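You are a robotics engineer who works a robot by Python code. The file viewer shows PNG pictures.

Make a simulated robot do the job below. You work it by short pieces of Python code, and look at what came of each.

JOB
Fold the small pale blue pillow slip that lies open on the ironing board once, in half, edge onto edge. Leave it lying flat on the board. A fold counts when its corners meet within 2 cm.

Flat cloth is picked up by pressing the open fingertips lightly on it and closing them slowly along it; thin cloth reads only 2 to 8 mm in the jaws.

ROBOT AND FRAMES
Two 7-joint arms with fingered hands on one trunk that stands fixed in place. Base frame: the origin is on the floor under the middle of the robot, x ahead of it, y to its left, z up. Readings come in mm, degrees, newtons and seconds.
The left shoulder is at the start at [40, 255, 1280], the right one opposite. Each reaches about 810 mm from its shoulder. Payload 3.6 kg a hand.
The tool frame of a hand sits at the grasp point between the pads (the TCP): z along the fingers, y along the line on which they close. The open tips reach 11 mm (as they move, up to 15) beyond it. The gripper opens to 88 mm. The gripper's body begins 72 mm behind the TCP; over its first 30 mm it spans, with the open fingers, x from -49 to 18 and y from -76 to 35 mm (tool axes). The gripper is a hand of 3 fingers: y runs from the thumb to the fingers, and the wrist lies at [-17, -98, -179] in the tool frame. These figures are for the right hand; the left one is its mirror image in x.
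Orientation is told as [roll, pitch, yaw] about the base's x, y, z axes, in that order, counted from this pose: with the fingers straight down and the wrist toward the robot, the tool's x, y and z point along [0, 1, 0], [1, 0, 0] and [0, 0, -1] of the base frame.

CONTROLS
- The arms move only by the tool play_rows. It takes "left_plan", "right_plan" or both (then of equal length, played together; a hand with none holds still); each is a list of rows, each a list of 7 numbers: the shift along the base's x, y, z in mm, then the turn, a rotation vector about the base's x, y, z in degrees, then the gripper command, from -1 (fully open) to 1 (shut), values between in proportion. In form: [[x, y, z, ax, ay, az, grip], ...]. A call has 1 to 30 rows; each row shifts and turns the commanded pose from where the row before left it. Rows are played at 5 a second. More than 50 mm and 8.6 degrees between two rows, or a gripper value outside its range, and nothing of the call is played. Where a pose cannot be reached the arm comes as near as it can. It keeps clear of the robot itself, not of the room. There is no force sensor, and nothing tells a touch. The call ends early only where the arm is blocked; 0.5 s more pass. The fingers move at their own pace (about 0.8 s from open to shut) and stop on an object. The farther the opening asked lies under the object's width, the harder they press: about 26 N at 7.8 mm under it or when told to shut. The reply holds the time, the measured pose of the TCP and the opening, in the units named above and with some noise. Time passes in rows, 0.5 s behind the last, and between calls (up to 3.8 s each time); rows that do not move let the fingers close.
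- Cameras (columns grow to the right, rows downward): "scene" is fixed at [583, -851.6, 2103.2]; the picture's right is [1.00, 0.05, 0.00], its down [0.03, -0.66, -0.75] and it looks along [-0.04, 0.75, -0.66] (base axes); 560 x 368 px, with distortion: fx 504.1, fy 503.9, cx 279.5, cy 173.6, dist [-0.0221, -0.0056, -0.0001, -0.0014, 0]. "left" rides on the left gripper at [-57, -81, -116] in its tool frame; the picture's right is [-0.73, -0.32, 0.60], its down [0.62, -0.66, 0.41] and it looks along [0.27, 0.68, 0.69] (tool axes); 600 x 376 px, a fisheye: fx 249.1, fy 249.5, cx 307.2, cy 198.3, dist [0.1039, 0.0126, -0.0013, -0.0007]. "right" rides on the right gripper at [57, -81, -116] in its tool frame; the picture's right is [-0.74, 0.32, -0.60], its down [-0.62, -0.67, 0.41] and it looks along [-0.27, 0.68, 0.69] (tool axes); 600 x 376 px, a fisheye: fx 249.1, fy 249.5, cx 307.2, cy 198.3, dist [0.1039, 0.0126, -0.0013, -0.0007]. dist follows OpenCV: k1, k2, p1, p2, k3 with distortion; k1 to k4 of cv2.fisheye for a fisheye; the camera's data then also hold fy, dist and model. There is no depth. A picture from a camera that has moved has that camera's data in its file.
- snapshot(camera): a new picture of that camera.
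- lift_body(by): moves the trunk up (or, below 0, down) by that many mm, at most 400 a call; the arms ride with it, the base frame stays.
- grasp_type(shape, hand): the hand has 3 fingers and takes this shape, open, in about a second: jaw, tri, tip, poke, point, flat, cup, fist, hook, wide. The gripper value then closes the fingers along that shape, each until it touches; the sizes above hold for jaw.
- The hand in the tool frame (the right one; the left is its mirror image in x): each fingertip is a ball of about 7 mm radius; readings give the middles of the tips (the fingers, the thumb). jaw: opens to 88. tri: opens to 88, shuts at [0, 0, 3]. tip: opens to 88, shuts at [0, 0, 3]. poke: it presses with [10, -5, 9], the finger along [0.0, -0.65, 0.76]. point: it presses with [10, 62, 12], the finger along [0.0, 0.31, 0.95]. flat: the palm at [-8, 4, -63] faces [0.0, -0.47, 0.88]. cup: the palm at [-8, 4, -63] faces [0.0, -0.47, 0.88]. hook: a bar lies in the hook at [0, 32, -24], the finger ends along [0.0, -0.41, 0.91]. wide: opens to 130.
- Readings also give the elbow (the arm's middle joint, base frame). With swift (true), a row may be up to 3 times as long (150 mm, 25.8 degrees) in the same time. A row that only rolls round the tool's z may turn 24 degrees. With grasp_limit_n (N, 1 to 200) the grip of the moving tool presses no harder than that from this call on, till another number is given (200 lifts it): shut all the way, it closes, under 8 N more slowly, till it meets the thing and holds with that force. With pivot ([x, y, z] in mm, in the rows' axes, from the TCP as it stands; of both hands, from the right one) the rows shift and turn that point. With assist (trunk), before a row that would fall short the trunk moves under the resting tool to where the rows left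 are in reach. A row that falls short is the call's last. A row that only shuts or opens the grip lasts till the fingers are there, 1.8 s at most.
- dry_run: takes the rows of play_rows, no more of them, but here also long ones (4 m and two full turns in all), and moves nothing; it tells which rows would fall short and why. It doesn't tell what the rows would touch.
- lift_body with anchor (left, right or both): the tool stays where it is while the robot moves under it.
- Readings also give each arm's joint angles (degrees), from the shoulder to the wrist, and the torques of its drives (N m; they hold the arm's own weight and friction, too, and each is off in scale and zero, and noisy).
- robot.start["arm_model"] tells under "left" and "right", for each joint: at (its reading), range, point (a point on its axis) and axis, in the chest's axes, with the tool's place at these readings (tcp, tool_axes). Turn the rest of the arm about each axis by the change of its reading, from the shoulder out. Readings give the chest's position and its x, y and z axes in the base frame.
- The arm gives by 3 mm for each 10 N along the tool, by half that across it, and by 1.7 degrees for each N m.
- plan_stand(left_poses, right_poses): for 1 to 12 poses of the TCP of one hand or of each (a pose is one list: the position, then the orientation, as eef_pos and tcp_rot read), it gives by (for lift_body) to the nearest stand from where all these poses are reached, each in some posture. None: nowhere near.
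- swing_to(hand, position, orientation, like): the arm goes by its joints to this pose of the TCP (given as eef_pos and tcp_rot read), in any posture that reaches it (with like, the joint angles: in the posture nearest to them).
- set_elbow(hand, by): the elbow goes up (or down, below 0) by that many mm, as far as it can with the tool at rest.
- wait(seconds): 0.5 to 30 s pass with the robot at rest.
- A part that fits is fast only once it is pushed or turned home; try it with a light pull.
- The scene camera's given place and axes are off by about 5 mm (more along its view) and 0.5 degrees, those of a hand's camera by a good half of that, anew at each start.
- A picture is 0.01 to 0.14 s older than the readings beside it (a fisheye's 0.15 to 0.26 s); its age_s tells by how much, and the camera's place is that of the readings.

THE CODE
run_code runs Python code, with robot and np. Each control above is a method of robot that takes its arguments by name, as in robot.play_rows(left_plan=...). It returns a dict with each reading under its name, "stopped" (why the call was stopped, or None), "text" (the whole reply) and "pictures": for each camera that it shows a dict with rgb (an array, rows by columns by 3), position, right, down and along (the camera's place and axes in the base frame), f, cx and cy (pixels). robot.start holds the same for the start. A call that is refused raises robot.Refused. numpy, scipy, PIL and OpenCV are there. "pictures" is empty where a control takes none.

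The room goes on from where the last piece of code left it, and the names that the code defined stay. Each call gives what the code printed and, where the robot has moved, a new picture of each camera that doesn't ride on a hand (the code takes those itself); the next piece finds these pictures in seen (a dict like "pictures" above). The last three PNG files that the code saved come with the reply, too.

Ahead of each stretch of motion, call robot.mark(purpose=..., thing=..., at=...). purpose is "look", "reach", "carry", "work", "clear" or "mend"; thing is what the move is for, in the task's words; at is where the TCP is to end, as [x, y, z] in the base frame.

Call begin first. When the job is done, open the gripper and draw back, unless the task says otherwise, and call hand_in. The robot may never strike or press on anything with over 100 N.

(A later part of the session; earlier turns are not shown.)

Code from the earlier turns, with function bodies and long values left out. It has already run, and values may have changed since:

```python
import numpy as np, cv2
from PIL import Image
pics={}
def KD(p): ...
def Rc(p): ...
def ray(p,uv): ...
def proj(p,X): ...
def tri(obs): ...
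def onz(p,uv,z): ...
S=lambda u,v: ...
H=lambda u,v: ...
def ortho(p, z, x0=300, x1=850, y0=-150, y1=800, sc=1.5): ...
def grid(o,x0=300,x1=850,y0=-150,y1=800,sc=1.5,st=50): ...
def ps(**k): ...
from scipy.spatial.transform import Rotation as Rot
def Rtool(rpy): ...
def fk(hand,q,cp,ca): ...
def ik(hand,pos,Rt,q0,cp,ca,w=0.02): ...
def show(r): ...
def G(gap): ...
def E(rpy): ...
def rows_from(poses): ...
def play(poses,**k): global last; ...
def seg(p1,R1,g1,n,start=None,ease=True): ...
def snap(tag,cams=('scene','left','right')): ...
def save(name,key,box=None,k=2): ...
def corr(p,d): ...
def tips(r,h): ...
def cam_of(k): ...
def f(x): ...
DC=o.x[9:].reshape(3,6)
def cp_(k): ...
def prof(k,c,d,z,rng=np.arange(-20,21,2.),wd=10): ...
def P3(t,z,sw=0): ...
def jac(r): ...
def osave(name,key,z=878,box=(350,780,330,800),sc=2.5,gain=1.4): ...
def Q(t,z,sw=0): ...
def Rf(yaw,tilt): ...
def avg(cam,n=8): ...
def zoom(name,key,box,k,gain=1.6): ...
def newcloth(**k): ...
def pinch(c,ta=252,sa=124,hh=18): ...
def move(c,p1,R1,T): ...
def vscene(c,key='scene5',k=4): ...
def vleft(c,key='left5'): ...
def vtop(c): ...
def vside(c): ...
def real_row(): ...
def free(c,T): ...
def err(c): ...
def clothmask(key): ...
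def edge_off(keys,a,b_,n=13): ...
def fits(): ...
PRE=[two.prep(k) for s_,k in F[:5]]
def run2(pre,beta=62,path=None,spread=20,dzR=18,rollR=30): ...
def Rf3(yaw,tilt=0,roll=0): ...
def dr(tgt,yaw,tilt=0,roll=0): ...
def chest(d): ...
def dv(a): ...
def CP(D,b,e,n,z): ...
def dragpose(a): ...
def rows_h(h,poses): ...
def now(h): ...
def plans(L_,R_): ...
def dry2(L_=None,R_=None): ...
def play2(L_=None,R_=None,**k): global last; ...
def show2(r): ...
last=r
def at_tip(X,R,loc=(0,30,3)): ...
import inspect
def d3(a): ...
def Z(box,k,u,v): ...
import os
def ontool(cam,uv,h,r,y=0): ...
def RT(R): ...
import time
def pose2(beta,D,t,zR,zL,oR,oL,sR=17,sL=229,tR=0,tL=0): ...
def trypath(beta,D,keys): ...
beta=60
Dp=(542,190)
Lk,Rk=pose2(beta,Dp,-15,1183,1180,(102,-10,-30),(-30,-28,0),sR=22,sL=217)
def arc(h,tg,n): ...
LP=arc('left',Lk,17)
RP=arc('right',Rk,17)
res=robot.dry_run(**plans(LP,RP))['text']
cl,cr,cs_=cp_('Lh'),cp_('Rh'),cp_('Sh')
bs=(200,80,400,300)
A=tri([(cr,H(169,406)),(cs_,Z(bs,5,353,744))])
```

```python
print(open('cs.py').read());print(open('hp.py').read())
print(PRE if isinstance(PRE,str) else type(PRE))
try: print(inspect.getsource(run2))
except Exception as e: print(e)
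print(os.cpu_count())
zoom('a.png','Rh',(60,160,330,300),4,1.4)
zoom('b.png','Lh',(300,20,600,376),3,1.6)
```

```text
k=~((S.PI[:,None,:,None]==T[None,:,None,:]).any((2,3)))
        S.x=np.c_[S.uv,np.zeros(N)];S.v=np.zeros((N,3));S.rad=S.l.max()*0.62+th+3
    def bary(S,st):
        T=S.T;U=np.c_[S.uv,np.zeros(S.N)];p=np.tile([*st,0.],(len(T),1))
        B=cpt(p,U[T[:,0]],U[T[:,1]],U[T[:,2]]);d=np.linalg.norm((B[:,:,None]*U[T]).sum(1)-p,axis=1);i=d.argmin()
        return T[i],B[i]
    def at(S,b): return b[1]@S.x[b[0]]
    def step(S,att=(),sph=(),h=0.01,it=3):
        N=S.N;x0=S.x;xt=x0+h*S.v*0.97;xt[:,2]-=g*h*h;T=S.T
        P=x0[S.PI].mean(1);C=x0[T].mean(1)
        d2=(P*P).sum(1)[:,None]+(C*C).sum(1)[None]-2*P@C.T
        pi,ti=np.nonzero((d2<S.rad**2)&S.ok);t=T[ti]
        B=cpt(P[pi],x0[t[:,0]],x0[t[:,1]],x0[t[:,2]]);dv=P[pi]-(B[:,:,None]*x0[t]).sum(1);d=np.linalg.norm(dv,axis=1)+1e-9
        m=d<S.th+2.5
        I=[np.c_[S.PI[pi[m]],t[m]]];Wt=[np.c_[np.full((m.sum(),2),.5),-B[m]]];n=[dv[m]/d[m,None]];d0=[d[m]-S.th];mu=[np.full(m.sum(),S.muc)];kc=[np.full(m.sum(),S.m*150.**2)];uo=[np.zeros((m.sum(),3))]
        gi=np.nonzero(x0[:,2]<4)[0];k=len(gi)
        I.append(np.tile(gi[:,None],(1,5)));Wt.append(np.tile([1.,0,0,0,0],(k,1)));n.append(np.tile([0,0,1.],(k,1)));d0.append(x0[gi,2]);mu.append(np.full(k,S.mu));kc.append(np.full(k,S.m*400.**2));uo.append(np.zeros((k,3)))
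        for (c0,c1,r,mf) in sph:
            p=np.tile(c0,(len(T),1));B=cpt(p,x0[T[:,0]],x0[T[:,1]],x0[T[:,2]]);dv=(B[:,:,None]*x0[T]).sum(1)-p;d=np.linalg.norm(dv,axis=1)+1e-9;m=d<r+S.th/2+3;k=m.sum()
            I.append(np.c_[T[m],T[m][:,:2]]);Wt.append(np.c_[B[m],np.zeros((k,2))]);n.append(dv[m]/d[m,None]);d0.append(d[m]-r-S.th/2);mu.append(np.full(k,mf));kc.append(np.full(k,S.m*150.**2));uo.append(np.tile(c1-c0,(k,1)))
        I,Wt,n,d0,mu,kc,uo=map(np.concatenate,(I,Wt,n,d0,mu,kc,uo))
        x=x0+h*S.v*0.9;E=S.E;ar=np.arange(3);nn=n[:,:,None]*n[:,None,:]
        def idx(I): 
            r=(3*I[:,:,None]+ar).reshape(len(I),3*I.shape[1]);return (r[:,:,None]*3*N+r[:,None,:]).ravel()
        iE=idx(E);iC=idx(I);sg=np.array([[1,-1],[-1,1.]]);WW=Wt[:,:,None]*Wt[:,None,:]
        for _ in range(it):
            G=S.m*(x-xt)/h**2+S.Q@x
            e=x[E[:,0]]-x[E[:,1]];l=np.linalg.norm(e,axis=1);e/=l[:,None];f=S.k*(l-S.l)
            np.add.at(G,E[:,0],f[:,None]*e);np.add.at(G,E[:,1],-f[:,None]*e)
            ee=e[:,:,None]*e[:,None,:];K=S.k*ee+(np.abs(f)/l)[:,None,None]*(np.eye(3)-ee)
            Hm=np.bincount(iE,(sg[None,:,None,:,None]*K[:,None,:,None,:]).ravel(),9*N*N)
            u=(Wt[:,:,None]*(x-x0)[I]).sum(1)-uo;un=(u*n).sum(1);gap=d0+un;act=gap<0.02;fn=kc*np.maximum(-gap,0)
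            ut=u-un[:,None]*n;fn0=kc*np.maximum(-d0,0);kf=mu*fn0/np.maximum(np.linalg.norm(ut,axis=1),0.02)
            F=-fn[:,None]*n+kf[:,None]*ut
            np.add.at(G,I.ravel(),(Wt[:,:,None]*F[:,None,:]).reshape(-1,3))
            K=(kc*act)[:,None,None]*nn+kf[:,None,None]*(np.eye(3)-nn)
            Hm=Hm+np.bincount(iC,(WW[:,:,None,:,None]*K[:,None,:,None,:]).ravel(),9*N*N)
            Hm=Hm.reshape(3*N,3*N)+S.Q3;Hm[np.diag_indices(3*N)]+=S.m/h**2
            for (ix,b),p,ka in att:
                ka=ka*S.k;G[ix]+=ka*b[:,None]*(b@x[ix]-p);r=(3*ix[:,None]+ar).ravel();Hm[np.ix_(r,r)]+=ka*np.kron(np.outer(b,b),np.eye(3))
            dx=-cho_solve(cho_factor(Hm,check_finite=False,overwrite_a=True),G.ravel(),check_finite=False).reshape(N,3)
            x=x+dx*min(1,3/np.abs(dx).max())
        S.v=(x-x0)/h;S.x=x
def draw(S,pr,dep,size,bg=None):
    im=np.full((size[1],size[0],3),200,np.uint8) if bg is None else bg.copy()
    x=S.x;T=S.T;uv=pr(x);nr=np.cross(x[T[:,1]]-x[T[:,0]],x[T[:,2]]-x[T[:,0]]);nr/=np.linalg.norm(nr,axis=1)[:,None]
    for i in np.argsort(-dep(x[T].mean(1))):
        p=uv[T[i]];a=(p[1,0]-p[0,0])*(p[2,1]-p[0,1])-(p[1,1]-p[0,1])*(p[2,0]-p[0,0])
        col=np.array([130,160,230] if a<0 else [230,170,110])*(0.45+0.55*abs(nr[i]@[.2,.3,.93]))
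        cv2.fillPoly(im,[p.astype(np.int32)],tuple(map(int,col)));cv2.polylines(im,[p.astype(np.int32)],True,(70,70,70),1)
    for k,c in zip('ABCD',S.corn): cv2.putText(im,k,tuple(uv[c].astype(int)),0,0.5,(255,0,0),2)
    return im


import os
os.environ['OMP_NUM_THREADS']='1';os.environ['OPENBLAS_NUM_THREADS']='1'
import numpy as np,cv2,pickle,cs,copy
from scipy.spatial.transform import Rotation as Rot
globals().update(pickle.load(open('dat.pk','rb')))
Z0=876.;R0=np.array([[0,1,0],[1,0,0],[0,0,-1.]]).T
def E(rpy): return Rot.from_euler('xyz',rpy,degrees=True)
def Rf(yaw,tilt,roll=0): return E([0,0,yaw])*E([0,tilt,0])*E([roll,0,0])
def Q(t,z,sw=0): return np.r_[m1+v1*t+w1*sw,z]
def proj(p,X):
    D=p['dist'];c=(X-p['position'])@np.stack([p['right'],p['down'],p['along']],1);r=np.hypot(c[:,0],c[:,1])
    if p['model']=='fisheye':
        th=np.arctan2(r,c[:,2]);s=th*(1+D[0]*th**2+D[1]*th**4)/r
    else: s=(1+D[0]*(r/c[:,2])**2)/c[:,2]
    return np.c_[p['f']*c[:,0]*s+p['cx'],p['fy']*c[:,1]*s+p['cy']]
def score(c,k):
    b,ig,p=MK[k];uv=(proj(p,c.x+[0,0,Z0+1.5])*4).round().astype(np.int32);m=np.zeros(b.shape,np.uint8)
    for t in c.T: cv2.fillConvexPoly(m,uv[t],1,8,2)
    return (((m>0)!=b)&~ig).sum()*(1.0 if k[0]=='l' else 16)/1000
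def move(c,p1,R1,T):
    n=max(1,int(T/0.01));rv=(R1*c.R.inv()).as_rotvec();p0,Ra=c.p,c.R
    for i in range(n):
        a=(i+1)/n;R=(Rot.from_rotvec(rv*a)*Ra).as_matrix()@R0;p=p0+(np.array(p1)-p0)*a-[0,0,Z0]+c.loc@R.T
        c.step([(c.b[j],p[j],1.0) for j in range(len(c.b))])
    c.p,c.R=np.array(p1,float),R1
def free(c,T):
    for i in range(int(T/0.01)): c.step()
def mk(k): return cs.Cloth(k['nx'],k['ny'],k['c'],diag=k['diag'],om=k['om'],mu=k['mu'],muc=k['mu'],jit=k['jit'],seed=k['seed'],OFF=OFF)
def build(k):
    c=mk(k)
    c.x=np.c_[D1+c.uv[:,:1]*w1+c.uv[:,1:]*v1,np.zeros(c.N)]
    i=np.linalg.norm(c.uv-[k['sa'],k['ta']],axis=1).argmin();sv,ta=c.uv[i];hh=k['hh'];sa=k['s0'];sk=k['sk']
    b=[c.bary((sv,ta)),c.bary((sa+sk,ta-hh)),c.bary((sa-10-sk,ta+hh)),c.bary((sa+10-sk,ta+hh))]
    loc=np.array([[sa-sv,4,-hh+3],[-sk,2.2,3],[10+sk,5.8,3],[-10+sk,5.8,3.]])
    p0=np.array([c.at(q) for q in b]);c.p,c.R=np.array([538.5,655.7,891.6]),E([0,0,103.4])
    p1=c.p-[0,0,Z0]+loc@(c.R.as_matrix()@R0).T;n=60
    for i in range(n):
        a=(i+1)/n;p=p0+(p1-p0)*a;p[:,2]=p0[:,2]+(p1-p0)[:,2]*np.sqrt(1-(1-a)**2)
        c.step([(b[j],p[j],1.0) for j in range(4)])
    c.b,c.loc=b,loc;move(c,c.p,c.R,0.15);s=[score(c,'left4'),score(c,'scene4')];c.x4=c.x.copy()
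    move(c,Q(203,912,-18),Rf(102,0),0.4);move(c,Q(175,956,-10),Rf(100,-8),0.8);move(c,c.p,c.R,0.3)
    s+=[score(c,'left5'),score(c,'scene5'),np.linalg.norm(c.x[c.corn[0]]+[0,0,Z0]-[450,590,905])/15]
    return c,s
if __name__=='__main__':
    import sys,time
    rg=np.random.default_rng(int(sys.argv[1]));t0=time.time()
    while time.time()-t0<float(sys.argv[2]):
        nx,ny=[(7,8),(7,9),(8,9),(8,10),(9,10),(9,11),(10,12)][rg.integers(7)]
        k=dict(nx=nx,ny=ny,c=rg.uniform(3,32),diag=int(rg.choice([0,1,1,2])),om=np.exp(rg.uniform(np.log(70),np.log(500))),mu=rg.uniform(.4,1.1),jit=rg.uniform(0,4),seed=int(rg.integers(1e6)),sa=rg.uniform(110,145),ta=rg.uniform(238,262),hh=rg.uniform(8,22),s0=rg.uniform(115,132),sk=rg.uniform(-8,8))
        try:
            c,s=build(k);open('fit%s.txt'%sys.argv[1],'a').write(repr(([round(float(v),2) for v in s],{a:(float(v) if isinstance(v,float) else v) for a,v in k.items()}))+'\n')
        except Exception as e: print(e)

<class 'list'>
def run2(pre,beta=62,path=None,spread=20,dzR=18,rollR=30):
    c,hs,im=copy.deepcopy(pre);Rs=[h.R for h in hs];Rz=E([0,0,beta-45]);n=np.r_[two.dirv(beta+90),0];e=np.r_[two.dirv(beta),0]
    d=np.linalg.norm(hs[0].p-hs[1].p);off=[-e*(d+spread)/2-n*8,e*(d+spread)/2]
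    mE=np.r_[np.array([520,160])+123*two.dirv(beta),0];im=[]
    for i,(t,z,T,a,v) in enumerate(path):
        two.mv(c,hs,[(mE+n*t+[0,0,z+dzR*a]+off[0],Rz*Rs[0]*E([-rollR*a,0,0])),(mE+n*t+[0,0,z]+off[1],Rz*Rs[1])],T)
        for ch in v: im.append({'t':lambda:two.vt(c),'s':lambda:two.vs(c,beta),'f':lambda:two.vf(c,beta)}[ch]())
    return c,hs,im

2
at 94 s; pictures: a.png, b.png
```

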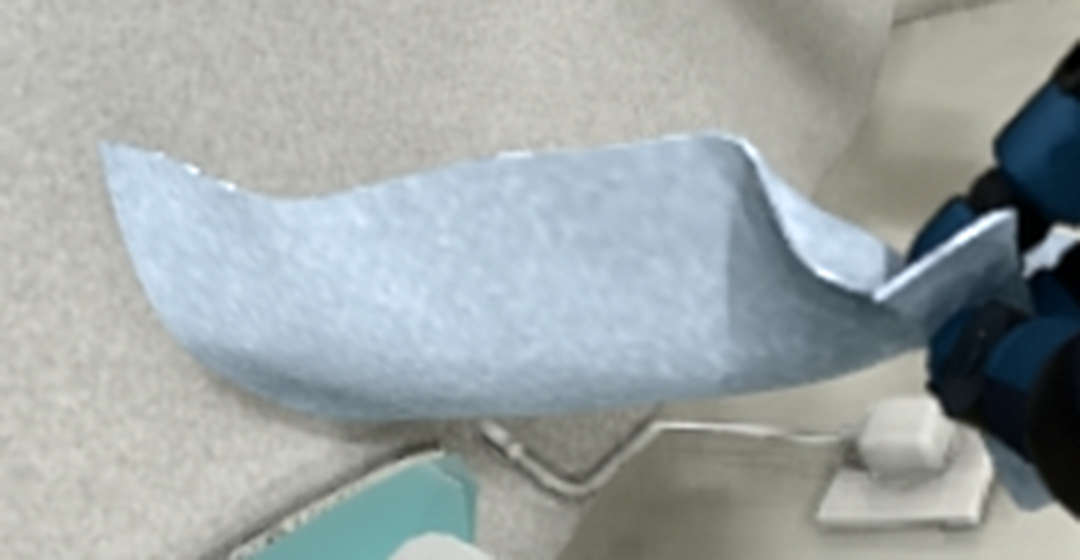

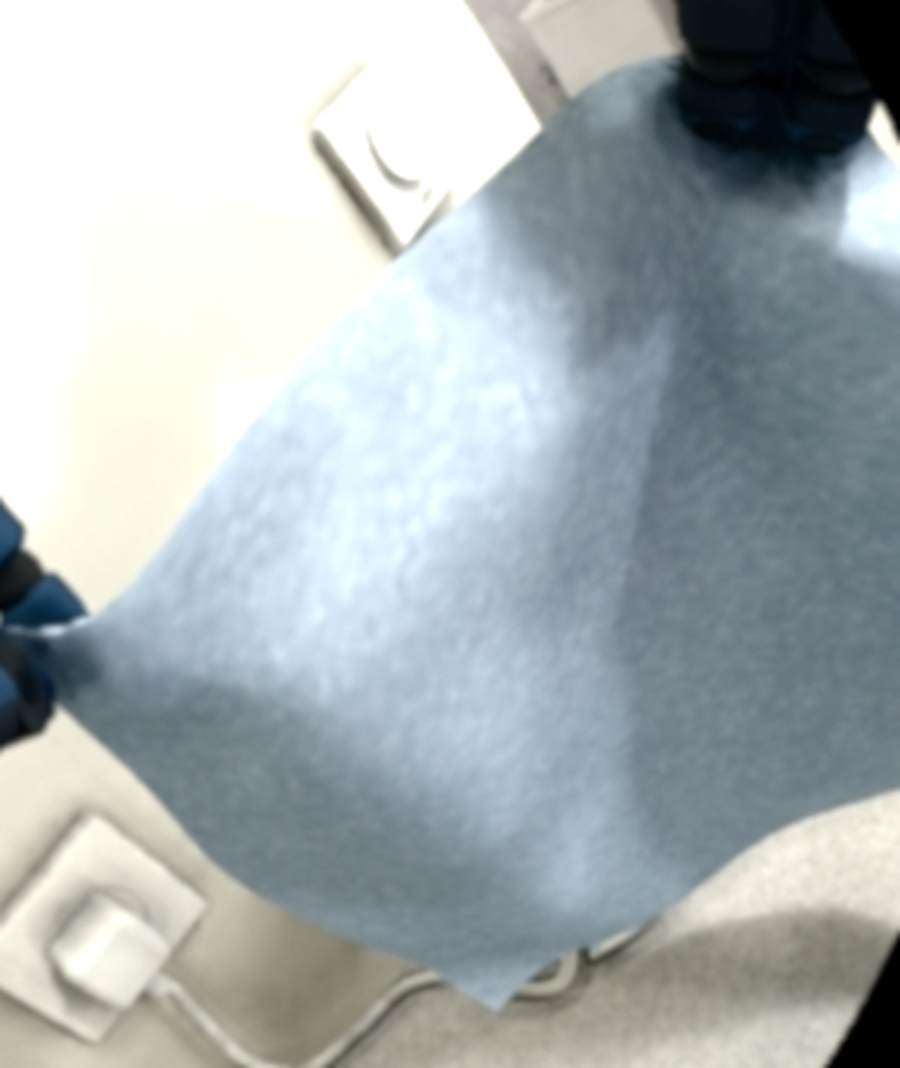

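```python
def curve(box,k,pts,n=300):
    P=np.array([Z(box,k,*p) for p in pts]);s=np.r_[0,np.cumsum(np.linalg.norm(np.diff(P,axis=0),axis=1))]
    u=np.linspace(0,s[-1],n);return np.c_[np.interp(u,s,P[:,0]),np.interp(u,s,P[:,1])]
def match(c1,uv,c2,cv):
    d1=ray(c1,uv);b=c2['position']-c1['position'];nn=np.cross(d1,b);nn/=np.linalg.norm(nn)
    f=ray(c2,cv)@nn;out=[]
    for i in np.nonzero(np.sign(f[1:])!=np.sign(f[:-1]))[0]: out.append(tri([(c1,uv),(c2,cv[i])])[0])
    if not out:
        i=np.abs(f).argmin();X,e=tri([(c1,uv),(c2,cv[i])]);return [X],e[0]
    return out,0
def ts(X): 
    d=np.array(X)-np.r_[Dp,0];return (round(d@d3(beta+90)),round(d@d3(beta)),round(X[2]))
bS=(260,120,350,240);bL=(300,20,600,376);bR=(60,160,330,300)
sDA=curve(bS,9,[(185,520),(165,600),(160,750),(140,830),(70,938)])
sAB=curve(bS,9,[(70,938),(160,960),(265,966),(390,915),(490,800),(560,760),(600,700),(605,560),(640,400),(625,280),(608,200)])
sTop=curve(bS,9,[(335,435),(410,360),(490,260),(515,170),(570,140)])
print('DA')
for uv in [(103,143),(190,172),(290,198),(450,165),(600,148),(735,137),(800,255),(878,298)]:
    X,e=match(cr,Z(bR,4,*uv),cs_,sDA);print(uv,[ts(x) for x in X],round(e,1))
print('AB from right')
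for uv in [(125,245),(170,335),(260,395),(330,420)]:
    X,e=match(cr,Z(bR,4,*uv),cs_,sAB);print(uv,[ts(x) for x in X],round(e,1))
print('CB/AB from left')
for uv in [(120,760),(210,860),(330,925),(440,975),(497,1010),(560,958),(680,900),(770,830),(895,790)]:
    X,e=match(cl,Z(bL,3,*uv),cs_,sAB);print(uv,[ts(x) for x in X],round(e,1))
print('top')
for uv in [(130,590),(240,440),(390,265),(540,130),(620,70)]:
    X,e=match(cl,Z(bL,3,*uv),cs_,sTop);print(uv,[ts(x) for x in X],round(e,1))
print('hands',ts(last['left_eef_pos']),ts(last['right_eef_pos']))
print('B ray',[ts(onz(cl,Z(bL,3,497,1010),z)) for z in (900,920,940)])
```

```text
DA
(103, 143) [(51, -6, 975)] 0
(190, 172) [(39, 1, 1005)] 0
(290, 198) [(27, -3, 1054)] 0
(450, 165) [(25, -1, 1102)] 0
(600, 148) [(23, 0, 1135)] 0
(735, 137) [(21, 4, 1156)] 0.4
(800, 255) [(2, -25, 1183)] 0
(878, 298) [(-3, -32, 1195)] 0.2
AB from right
(125, 245) [(29, 12, 941)] 0
(170, 335) [(4, 20, 947)] 0
(260, 395) [(-16, 42, 952)] 0
(330, 420) [(-27, 64, 953)] 0
CB/AB from left
(120, 760) [(-14, 214, 1161)] 0.9
(210, 860) [(-20, 222, 1116)] 0
(330, 925) [(-29, 217, 1056)] 0
(440, 975) [(-29, 205, 998)] 0
(497, 1010) [(-33, 201, 944)] 0
(560, 958) [(-36, 171, 947)] 0
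(680, 900) [(-27, 124, 951)] 0
(770, 830) [(-27, 84, 952)] 0
(895, 790) [(-12, 42, 947)] 0
top
(130, 590) [(-6, 186, 1196)] 0
(240, 440) [(-8, 155, 1204)] 0
(390, 265) [(-23, 114, 1205)] 0
(540, 130) [(-26, 73, 1205)] 0
(620, 70) [(-26, 51, 1203)] 0
hands (-15, 216, 1185) (-16, 23, 1184)
B ray [(-53, 208, 900), (-44, 205, 920), (-35, 202, 940)]
at 94 s; pictures: none, as the robot has not moved
```

```python
X,e=tri([(cr,Z(bR,4,103,143)),(cs_,Z(bS,9,70,938))]);print('A',X,ts(X),e)
def ov(name,key,box,k,pts,gain=1.4):
    c=cp_(key);im=pics[key]['rgb'][box[1]:box[3],box[0]:box[2]]
    im=cv2.resize(np.clip(im*gain,0,255).astype(np.uint8),None,fx=k,fy=k,interpolation=cv2.INTER_LANCZOS4)
    for lab,X in pts:
        uv=(np.array(proj(c,np.array(X,float))).ravel()-box[:2]+0.5)*k-0.5
        if np.all(np.isfinite(uv)):
            cv2.circle(im,tuple(uv.astype(int)),3,(255,0,0),-1);cv2.putText(im,lab,tuple(uv.astype(int)+[5,-3]),0,0.45,(255,0,0),1)
    Image.fromarray(im).save(name)
def fromts(t,s,z): return np.r_[Dp,0]+t*d3(beta+90)+s*d3(beta)+[0,0,z]
pts=[('l',x) for x in tips(last,'left')]+[('r',x) for x in tips(last,'right')]+[('A',X),('nose',(674,297,880))]+[('B%d'%z,onz(cl,Z(bL,3,497,1010),z)) for z in (900,940,980)]+[('A%d'%z,onz(cr,Z(bR,4,103,143),z)) for z in (880,900,940,980)]
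ov('a.png','Sh',bS,9,pts);ov('b.png','Rh',(0,100,400,376),3,pts);ov('c.png','Lh',bL,3,pts)
```

```text
A [491.  221.  946.7] (60, 1, 947) [5.5 5.5]
at 94 s; pictures: a.png, b.png, c.png
```

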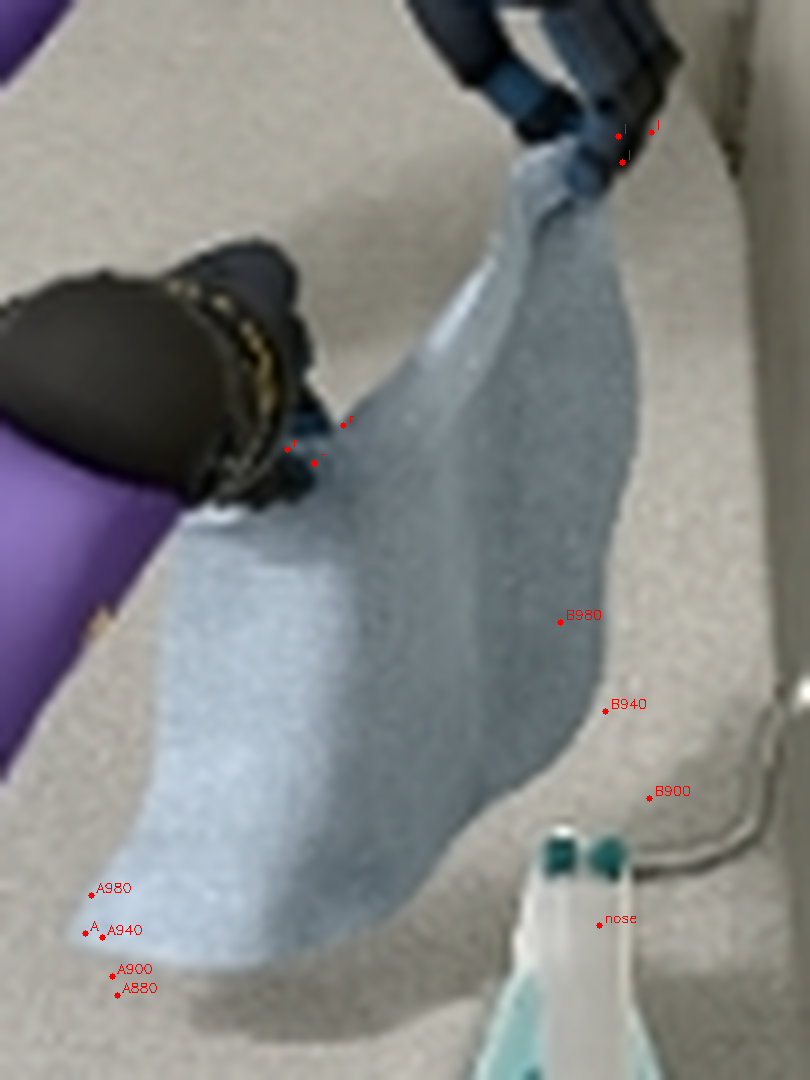

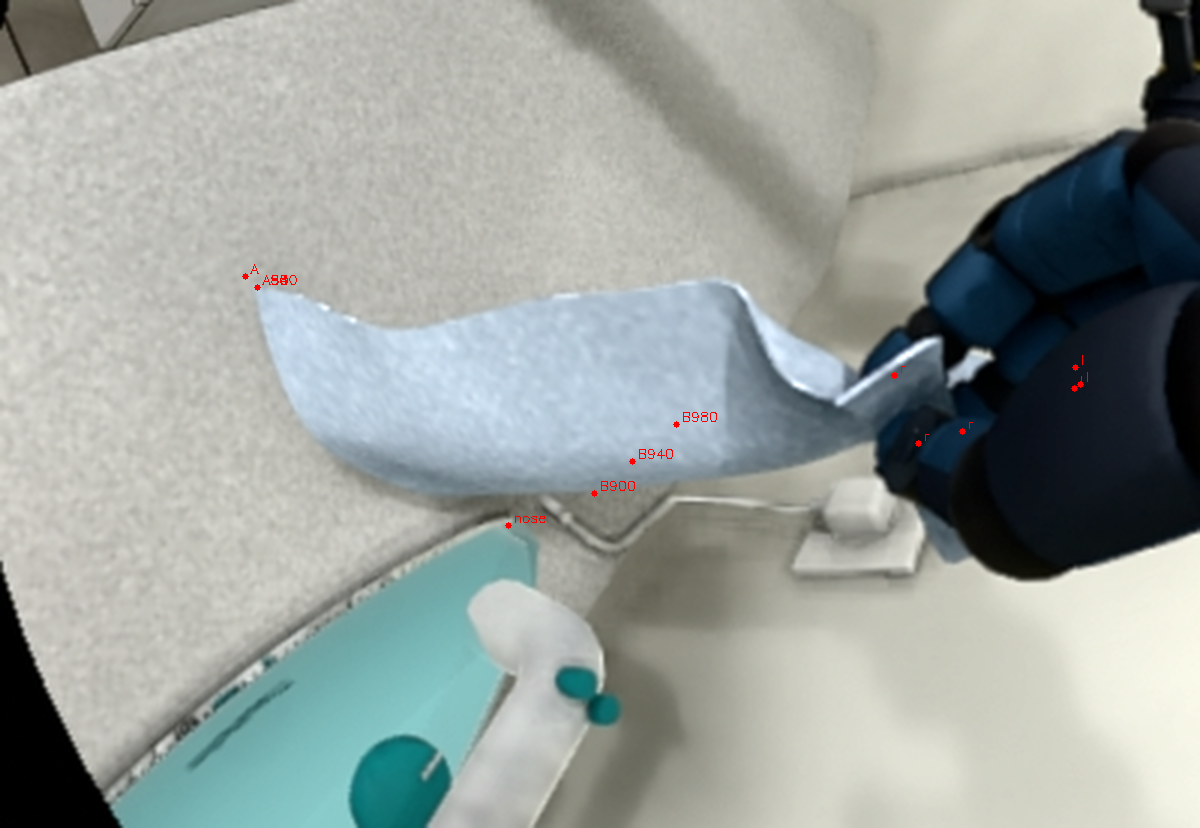

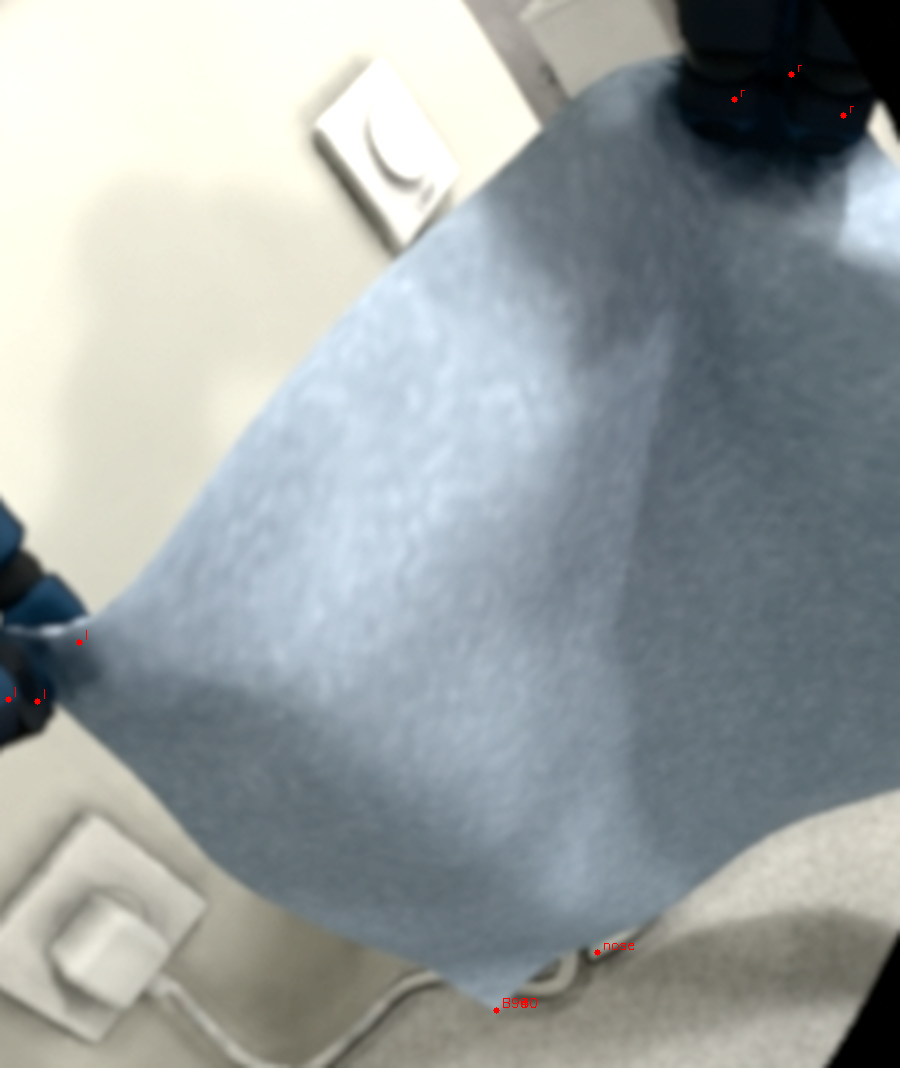

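```python
print(DC)
for k in ['Lh','Rh','Sh']:
    print(k,cam_of(k))
for a,b_ in (('Lh','left_H'),('Rh','right_H'),('Sh','scene_H')): pics[b_]=pics[a];print(cam_of(b_))
cl,cr,cs_=cp_('left_H'),cp_('right_H'),cp_('scene_H')
X,e=tri([(cr,Z(bR,4,103,143)),(cs_,Z(bS,9,70,938))]);print('A',X,ts(X),e)
print('DA')
for uv in [(103,143),(190,172),(290,198),(450,165),(600,148),(735,137)]:
    X,e=match(cr,Z(bR,4,*uv),cs_,sDA);print(uv,[ts(x) for x in X],round(e,1))
print('AB from right')
for uv in [(125,245),(170,335),(260,395),(330,420)]:
    X,e=match(cr,Z(bR,4,*uv),cs_,sAB);print(uv,[ts(x) for x in X],round(e,1))
print('CB/AB from left')
for uv in [(120,760),(210,860),(330,925),(440,975),(497,1010),(560,958),(680,900),(770,830),(895,790)]:
    X,e=match(cl,Z(bL,3,*uv),cs_,sAB);print(uv,[ts(x) for x in X],round(e,1))
print('top')
for uv in [(130,590),(240,440),(390,265),(540,130),(620,70)]:
    X,e=match(cl,Z(bL,3,*uv),cs_,sTop);print(uv,[ts(x) for x in X],round(e,1))
pts=[('l',x) for x in tips(last,'left')]+[('r',x) for x in tips(last,'right')]+[('nose',(674,297,880))]+[('B%d'%z,onz(cl,Z(bL,3,497,1010),z)) for z in (900,940,980)]+[('A%d'%z,onz(cr,Z(bR,4,103,143),z)) for z in (880,900,940,980)]
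ov('a.png','scene_H',bS,9,pts)
```

```text
[[ 0.45159511  0.86739819 -3.52631993 -0.02886921  0.21887342  0.14342422]
 [ 1.88490254  1.79732728  0.49239665 -0.14369271  0.12717215 -0.03437993]
 [-2.17439418  0.01365343  1.42376814 -0.10714146 -0.05159661 -0.01007783]]
Lh 2
Rh 2
Sh 2
1
2
0
A [495.7 224.4 942.8] (57, 7, 943) [0.8 0.8]
DA
(103, 143) [(56, 5, 948)] 0
(190, 172) [(43, 14, 980)] 0
(290, 198) [(30, 16, 1024)] 0
(450, 165) [(30, 23, 1072)] 0
(600, 148) [(27, 23, 1115)] 0
(735, 137) [(24, 26, 1141)] 1.1
AB from right
(125, 245) [(29, 10, 948)] 0
(170, 335) [(4, 19, 950)] 0
(260, 395) [(-17, 46, 946)] 0
(330, 420) [(-28, 70, 944)] 0
CB/AB from left
(120, 760) [(-28, 219, 1147)] 0
(210, 860) [(-34, 227, 1096)] 0
(330, 925) [(-37, 219, 1037)] 0
(440, 975) [(-41, 208, 968)] 0
(497, 1010) [(-36, 200, 928)] 0
(560, 958) [(-37, 169, 938)] 0
(680, 900) [(-29, 120, 938)] 0
(770, 830) [(-29, 79, 939)] 0
(895, 790) [(-10, 39, 942)] 0
top
(130, 590) [(-6, 184, 1191)] 0
(240, 440) [(-17, 153, 1195)] 0
(390, 265) [(-28, 109, 1198)] 0
(540, 130) [(-31, 67, 1199)] 0
(620, 70) [(-29, 44, 1198)] 0
at 94 s; pictures: a.png
```

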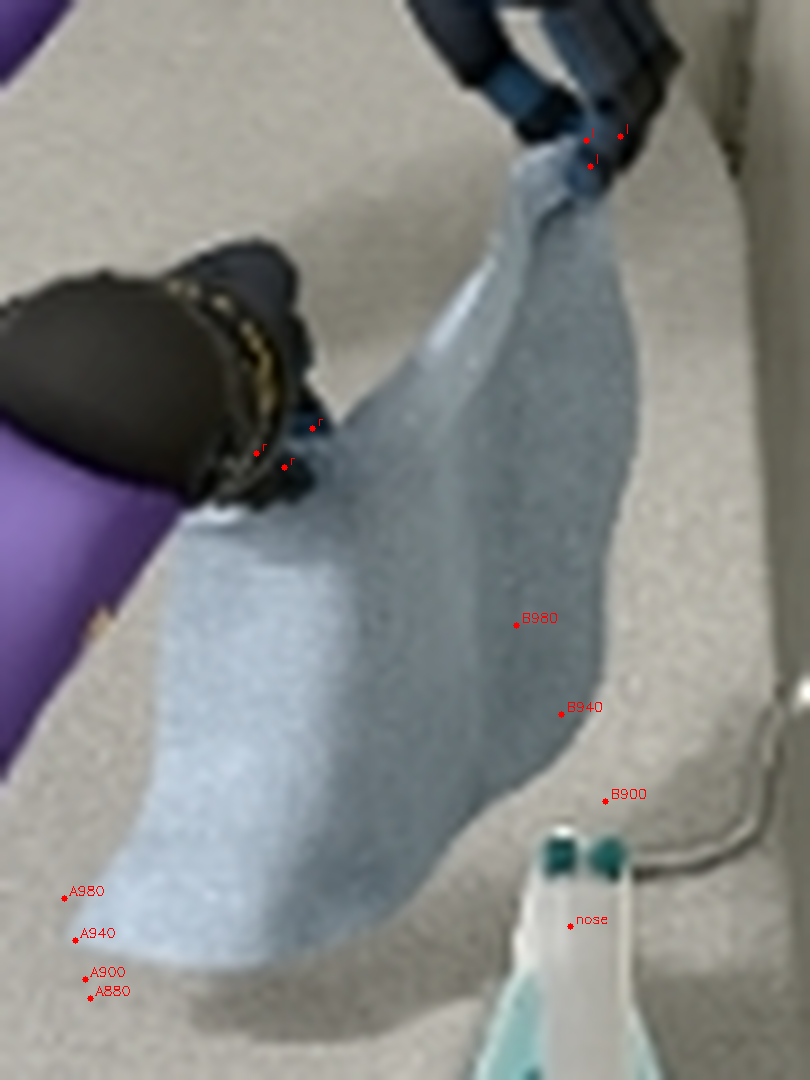

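```python
pics['scene_H']=avg('scene',40)
def stretch(name,key,box,k,lo,hi):
    im=pics[key]['rgb'][box[1]:box[3],box[0]:box[2]].astype(float)
    im=np.clip((im-lo)/(hi-lo),0,1)*255
    Image.fromarray(cv2.resize(im.astype(np.uint8),None,fx=k,fy=k,interpolation=cv2.INTER_CUBIC)).save(name)
stretch('a.png','scene_H',(275,125,340,195),14,70,170)
pics['right_H']=avg('right',20)
stretch('b.png','right_H',(235,185,355,300),8,30,190)
pics['left_H']=avg('left',20)
stretch('c.png','left_H',(400,20,600,200),5,20,150)
```

```text
at 94 s; pictures: a.png, b.png, c.png
```

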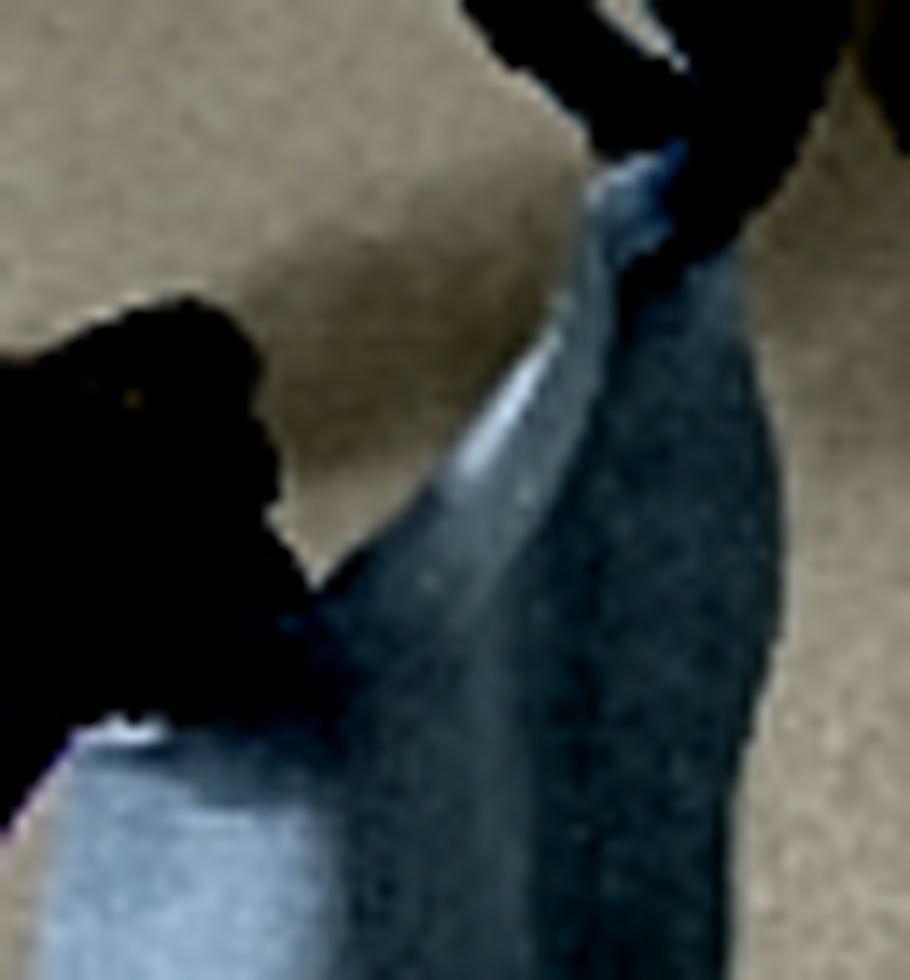

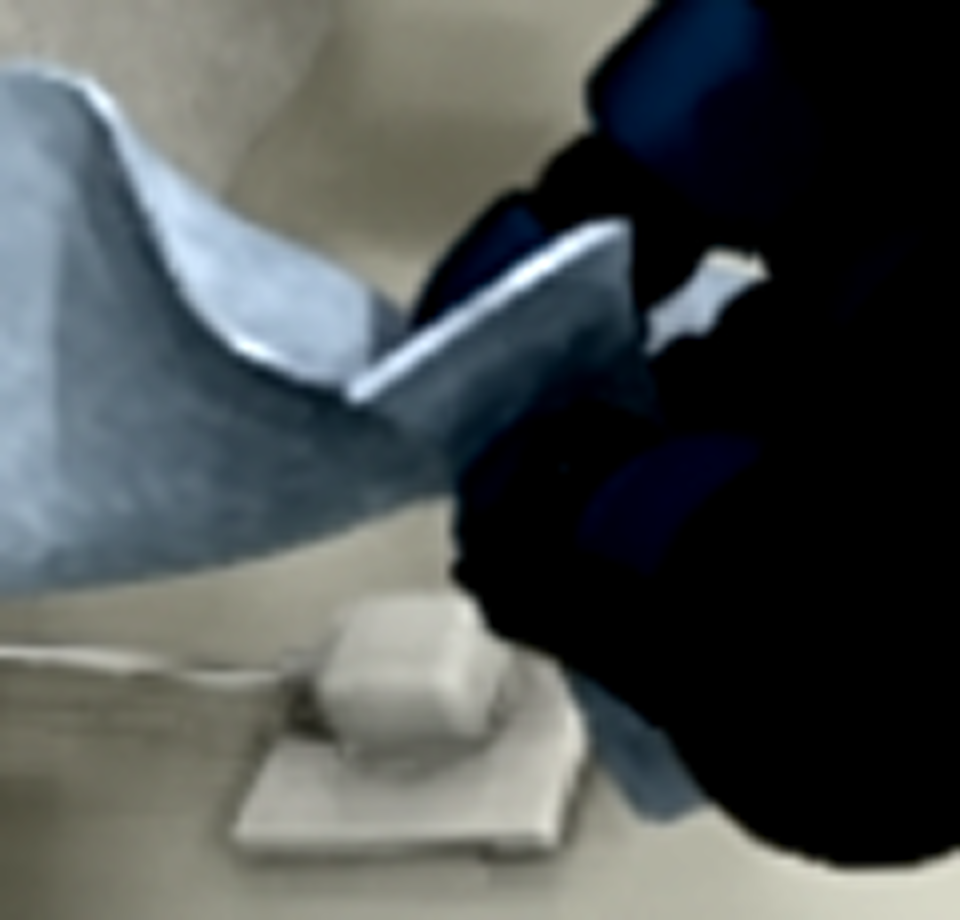

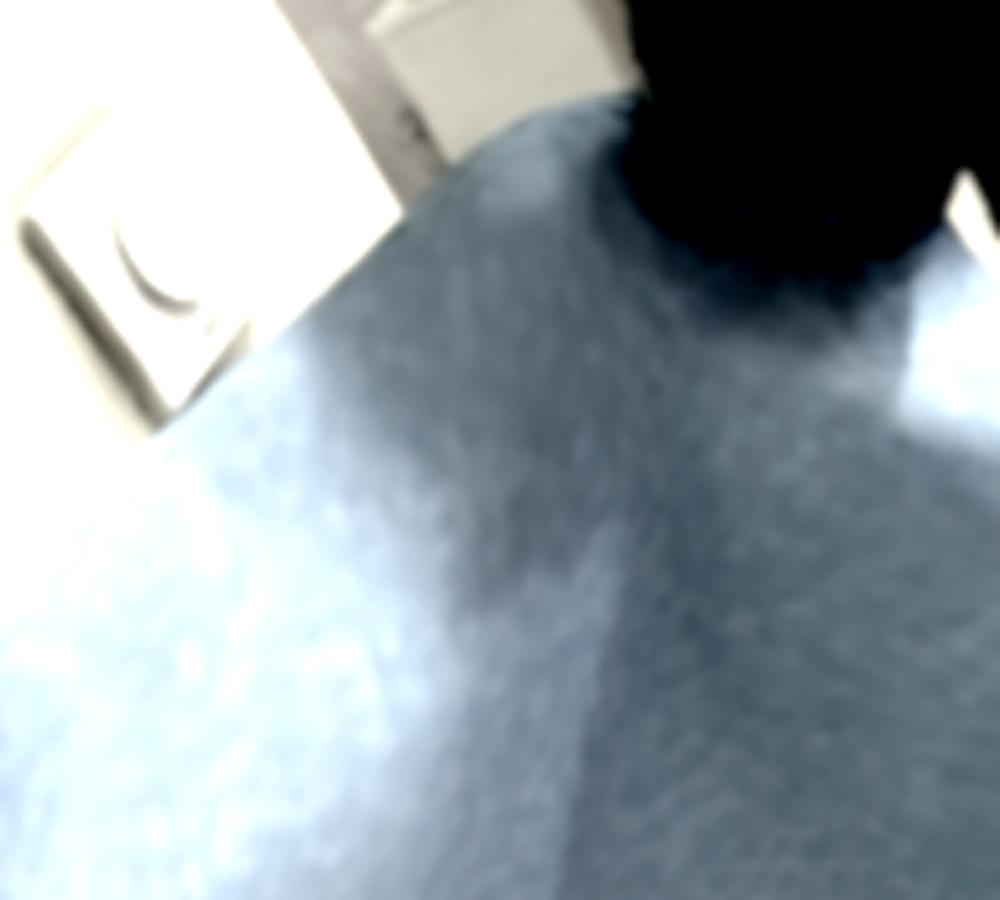

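```python
def reach(h,p,o):
    P=[(np.array(p,float),Rf3(*o),1.)]
    t=robot.dry_run(**(plans(None,P) if h=='right' else plans(P,None)))['text']
    import re
    if t.startswith('every'): return 0
    m=re.search(r'short by ([\d.]+) mm and ([\d.]+)',t);j=re.search(r'joint (\d)',t)
    return (m.group(1),m.group(2),j.group(1) if j else '') if m else t[:80]
for p in [(545,205,1130),(500,238,1090),(450,275,1030),(410,303,975),(520,222,895)]:
    print(p)
    for tl in (-10,-25):
        print('  ',tl,[(y,rl,reach('right',p,(y,tl,rl))) for y in (110,120,132) for rl in (-15,-28)])
```

```text
(545, 205, 1130)
   -10 [(110, -15, ('4.0', '2.0', '2')), (110, -28, 0), (120, -15, ('25.0', '11.0', '2')), (120, -28, 0), (132, -15, ('34.0', '22.0', '2')), (132, -28, ('6.0', '4.0', '2'))]
   -25 [(110, -15, 0), (110, -28, 0), (120, -15, ('12.0', '7.0', '2')), (120, -28, 0), (132, -15, ('31.0', '22.0', '2')), (132, -28, ('3.0', '2.0', '2'))]
(500, 238, 1090)
   -10 [(110, -15, 0), (110, -28, 0), (120, -15, 0), (120, -28, 0), (132, -15, ('48.0', '14.0', '2')), (132, -28, 0)]
   -25 [(110, -15, 0), (110, -28, 0), (120, -15, 0), (120, -28, 0), (132, -15, ('31.0', '11.0', '2')), (132, -28, 0)]
(450, 275, 1030)
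   -10 [(110, -15, 0), (110, -28, 0), (120, -15, 0), (120, -28, 0), (132, -15, ('45.0', '8.0', '2')), (132, -28, 0)]
   -25 [(110, -15, 0), (110, -28, 0), (120, -15, 0), (120, -28, 0), (132, -15, ('13.0', '3.0', '2')), (132, -28, 0)]
(410, 303, 975)
   -10 [(110, -15, 0), (110, -28, 0), (120, -15, ('15.0', '1.0', '2')), (120, -28, 0), (132, -15, ('60.0', '8.0', '2')), (132, -28, 0)]
   -25 [(110, -15, 0), (110, -28, 0), (120, -15, 0), (120, -28, 0), (132, -15, ('20.0', '3.0', '2')), (132, -28, 0)]
(520, 222, 895)
   -10 [(110, -15, 0), (110, -28, 0), (120, -15, 0), (120, -28, 0), (132, -15, ('49.0', '6.0', '2')), (132, -28, 0)]
   -25 [(110, -15, 0), (110, -28, 0), (120, -15, 0), (120, -28, 0), (132, -15, ('49.0', '7.0', '2')), (132, -28, 0)]
at 94 s; pictures: scene
```

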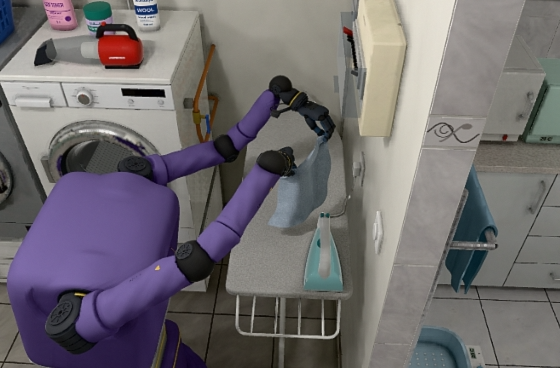

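```python
src='''
from two import *
def fromts(t,s,z,b=60,D=(542,190)): return np.r_[np.array(D)+t*dirv(b+90)+s*dirv(b),z]
MEAS={'DA':[(57,7,943),(43,14,980),(30,16,1024),(30,23,1072),(27,23,1115),(24,26,1141)],'AB':[(29,10,948),(4,19,950),(-17,46,946),(-28,70,944),(-29,120,938),(-37,169,938)],'CB':[(-28,219,1147),(-34,227,1096),(-37,219,1037),(-41,208,968)]}
def edges(c):
    I=np.arange(c.N).reshape(c.nx,c.ny);X=c.x+[0,0,Z0+1.5]
    return {'DA':X[I[0]],'CB':X[I[-1]],'AB':X[I[:,-1]],'DC':X[I[:,0]]}
def sc3(c):
    Ed=edges(c);out=[]
    for k,P in MEAS.items():
        u=np.linspace(0,len(Ed[k])-1,200);C=np.stack([np.interp(u,np.arange(len(Ed[k])),Ed[k][:,j]) for j in range(3)],1)
        out.append(np.sqrt(np.mean([np.linalg.norm(C-fromts(*p),axis=1).min()**2 for p in P])))
    return out
def setup(k):
    c=mk(k);e=dirv(k['b0']);n=dirv(k['b0']+90)
    D0=np.array([452,266])-18*e-50*n
    c.x=np.c_[D0+c.uv[:,:1]*e*0.92+c.uv[:,1:]*n,np.zeros(c.N)]
    I=np.arange(c.N).reshape(c.nx,c.ny);r=c.uv[I[0,1],1];W=c.W;s0=c.uv[I[0,1],0];c0=c.uv[I[-1,0]]
    Hr=Hand();Hl=Hand()
    Hr.b=[c.bary(q) for q in [c.uv[I[0,0]],(s0,r),(20,5),(s0+6,r+22),(22,r+17)]]
    Hr.loc=np.array([[17,-2,4],[20,0,4-r],[-2,-2,k['z1']],[13,2.5,26-r],[-3,2.5,k['z1']-3.]])
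    a=np.radians(k['al']);Rm=np.array([[np.cos(a),-np.sin(a)],[np.sin(a),np.cos(a)]])
    mp=np.array([(0,0),(-17,0),(0,20),(-12,14.)]);Hl.b=[c.bary(c0+q) for q in mp]
    l=(mp-np.array([-k['ls'],k['lt']]))@Rm.T;Hl.loc=np.c_[l[:,0],np.zeros(4),l[:,1]]
    Hr.p,Hr.R=np.array([452.2,266,891.7]),Rf(118,-7,-15);Hl.p,Hl.R=np.array([602.3,363.2,890]),Rf(-50,.5,0)
    hs=[Hr,Hl];p0=[np.array([c.at(q) for q in H.b]) for H in hs];p1=[np.array([a[1] for a in att(H,H.p,H.R)]) for H in hs]
    for i in range(70):
        a=(i+1)/70;A=[]
        for H,u,v in zip(hs,p0,p1):
            p=u+(v-u)*a;p[:,2]=u[:,2]+(v-u)[:,2]*np.sqrt(1-(1-a)**2);A+=[(H.b[j],p[j],1.0) for j in range(len(H.b))]
        c.step(A)
    mv(c,hs,[((500,240,1040),Rf(111,-8,-22)),((626,366,1040),Rf(-41,-12,0))],1.3)
    mv(c,hs,[((567.2,202.1,1184.1),Rf(102.3,-10,-30)),((663,369.2,1184.8),Rf(-30,-28,0))],1.3)
    mv(c,hs,[(H.p,H.R) for H in hs],0.8)
    return c,hs
if __name__=='__main__':
    import sys,time
    rg=np.random.default_rng(int(sys.argv[1]));t0=time.time()
    while time.time()-t0<float(sys.argv[2]):
        nx,ny=[(8,10),(9,10),(9,11),(9,11)][rg.integers(4)]
        k=dict(nx=nx,ny=ny,c=rg.uniform(4,22),diag=int(rg.choice([0,1,1,2])),om=np.exp(rg.uniform(np.log(100),np.log(450))),mu=rg.uniform(.45,1.0),jit=rg.uniform(0,3.5),seed=int(rg.integers(1e6)),b0=rg.uniform(36,44),z1=rg.uniform(-2,8),al=rg.uniform(-40,10),ls=rg.uniform(8,18),lt=rg.uniform(12,28))
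        k={a:(float(v) if isinstance(v,float) else v) for a,v in k.items()}
        try:
            c,hs=setup(k);s=sc3(c)
            pickle.dump((s,k,c,[(H.b,H.loc,H.p,H.R) for H in hs]),open('hang/%s_%d.pk'%(sys.argv[1],k['seed']),'wb'))
        except Exception as e: print(e)
'''
open('hang.py','w').write(src);os.makedirs('hang',exist_ok=True)
import subprocess,sys
PR=[subprocess.Popen([sys.executable,'hang.py',str(i),'240'],stdout=open('log%d'%i,'w'),stderr=subprocess.STDOUT) for i in (1,2)]
time.sleep(55);print(os.listdir('hang'),open('log1').read())
```

```text
['1_329731.pk', '2_813189.pk', '1_776683.pk', '2_56887.pk', '2_223786.pk', '2_849236.pk', '2_432630.pk', '1_980941.pk', '1_293146.pk', '1_869025.pk']
at 94 s; pictures: none, as the robot has not moved
```

```python
time.sleep(100);print(len(os.listdir('hang')))
```

```text
34
at 94 s; pictures: none, as the robot has not moved
```

```python
time.sleep(85)
import pickle,importlib,hang,two,hp,cs
HG=sorted([pickle.load(open('hang/'+f,'rb')) for f in os.listdir('hang')],key=lambda q:np.sum(q[0]))
for q in HG[:12]: print(np.round(q[0],1),{a:round(v,1) for a,v in q[1].items() if a!='seed'})
def camdraw(c,key,box,k):
    p=cp_(key);bg=cv2.resize(pics[key]['rgb'][box[1]:box[3],box[0]:box[2]],None,fx=k,fy=k)
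    return cs.draw(c,lambda x:(hp.proj(p,x+[0,0,877.5])-box[:2])*k,lambda x:np.linalg.norm(x+[0,0,877.5]-p['position'],axis=1),None,bg)
rows=[]
for q in HG[:4]:
    rows.append(np.hstack([camdraw(q[2],'scene_H',(260,120,350,240),2.5)[:300],camdraw(q[2],'right_H',(60,140,360,340),1.5)[:300],camdraw(q[2],'left_H',(280,0,600,375),0.8)[:300]]))
Image.fromarray(np.vstack(rows)).save('a.png')
```

```text
[33.5 22.3 17.5] {'nx': 9, 'ny': 10, 'c': 10.8, 'diag': 0, 'om': 271.9, 'mu': 0.7, 'jit': 2.1, 'b0': 42.7, 'z1': 5.3, 'al': -21.7, 'ls': 12.5, 'lt': 17.9}
[34.1 19.4 20.4] {'nx': 8, 'ny': 10, 'c': 14.1, 'diag': 0, 'om': 328.9, 'mu': 0.8, 'jit': 3.0, 'b0': 41.9, 'z1': 4.0, 'al': -25.6, 'ls': 15.8, 'lt': 16.0}
[31.2 31.1 13.2] {'nx': 9, 'ny': 10, 'c': 6.0, 'diag': 0, 'om': 194.8, 'mu': 0.8, 'jit': 1.2, 'b0': 39.9, 'z1': -1.3, 'al': -24.4, 'ls': 15.2, 'lt': 13.7}
[30.5 31.  14.8] {'nx': 9, 'ny': 10, 'c': 8.2, 'diag': 0, 'om': 179.8, 'mu': 1.0, 'jit': 2.2, 'b0': 41.5, 'z1': 3.2, 'al': -24.6, 'ls': 12.0, 'lt': 27.1}
[44.6 24.   9.5] {'nx': 8, 'ny': 10, 'c': 4.4, 'diag': 0, 'om': 350.0, 'mu': 0.5, 'jit': 1.6, 'b0': 41.0, 'z1': 3.0, 'al': 6.9, 'ls': 15.5, 'lt': 21.2}
[43.2 20.5 16.6] {'nx': 9, 'ny': 10, 'c': 10.3, 'diag': 2, 'om': 357.5, 'mu': 0.5, 'jit': 1.8, 'b0': 39.5, 'z1': 0.2, 'al': 4.7, 'ls': 11.0, 'lt': 27.1}
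[29.6 39.4 14.8] {'nx': 8, 'ny': 10, 'c': 7.7, 'diag': 0, 'om': 153.2, 'mu': 0.6, 'jit': 1.1, 'b0': 43.8, 'z1': 5.7, 'al': -0.4, 'ls': 15.6, 'lt': 21.6}
[42.2 23.5 20.8] {'nx': 9, 'ny': 11, 'c': 12.1, 'diag': 1, 'om': 422.0, 'mu': 1.0, 'jit': 2.8, 'b0': 42.8, 'z1': 7.4, 'al': -38.9, 'ls': 9.2, 'lt': 17.8}
[44.  26.3 18.1] {'nx': 9, 'ny': 11, 'c': 5.1, 'diag': 2, 'om': 346.1, 'mu': 0.5, 'jit': 1.3, 'b0': 41.5, 'z1': -0.2, 'al': -20.2, 'ls': 8.1, 'lt': 16.2}
[49.  29.2 11.9] {'nx': 9, 'ny': 11, 'c': 20.4, 'diag': 0, 'om': 376.9, 'mu': 0.5, 'jit': 0.7, 'b0': 36.5, 'z1': 6.3, 'al': 8.1, 'ls': 8.1, 'lt': 24.6}
[43.6 36.3 13.1] {'nx': 9, 'ny': 11, 'c': 21.3, 'diag': 0, 'om': 225.3, 'mu': 0.9, 'jit': 1.9, 'b0': 36.3, 'z1': -0.1, 'al': -6.3, 'ls': 13.7, 'lt': 14.5}
[53.4 25.5 16.8] {'nx': 8, 'ny': 10, 'c': 10.2, 'diag': 2, 'om': 274.5, 'mu': 0.9, 'jit': 0.9, 'b0': 43.1, 'z1': 7.6, 'al': -31.5, 'ls': 9.5, 'lt': 18.9}
at 94 s; pictures: a.png
```

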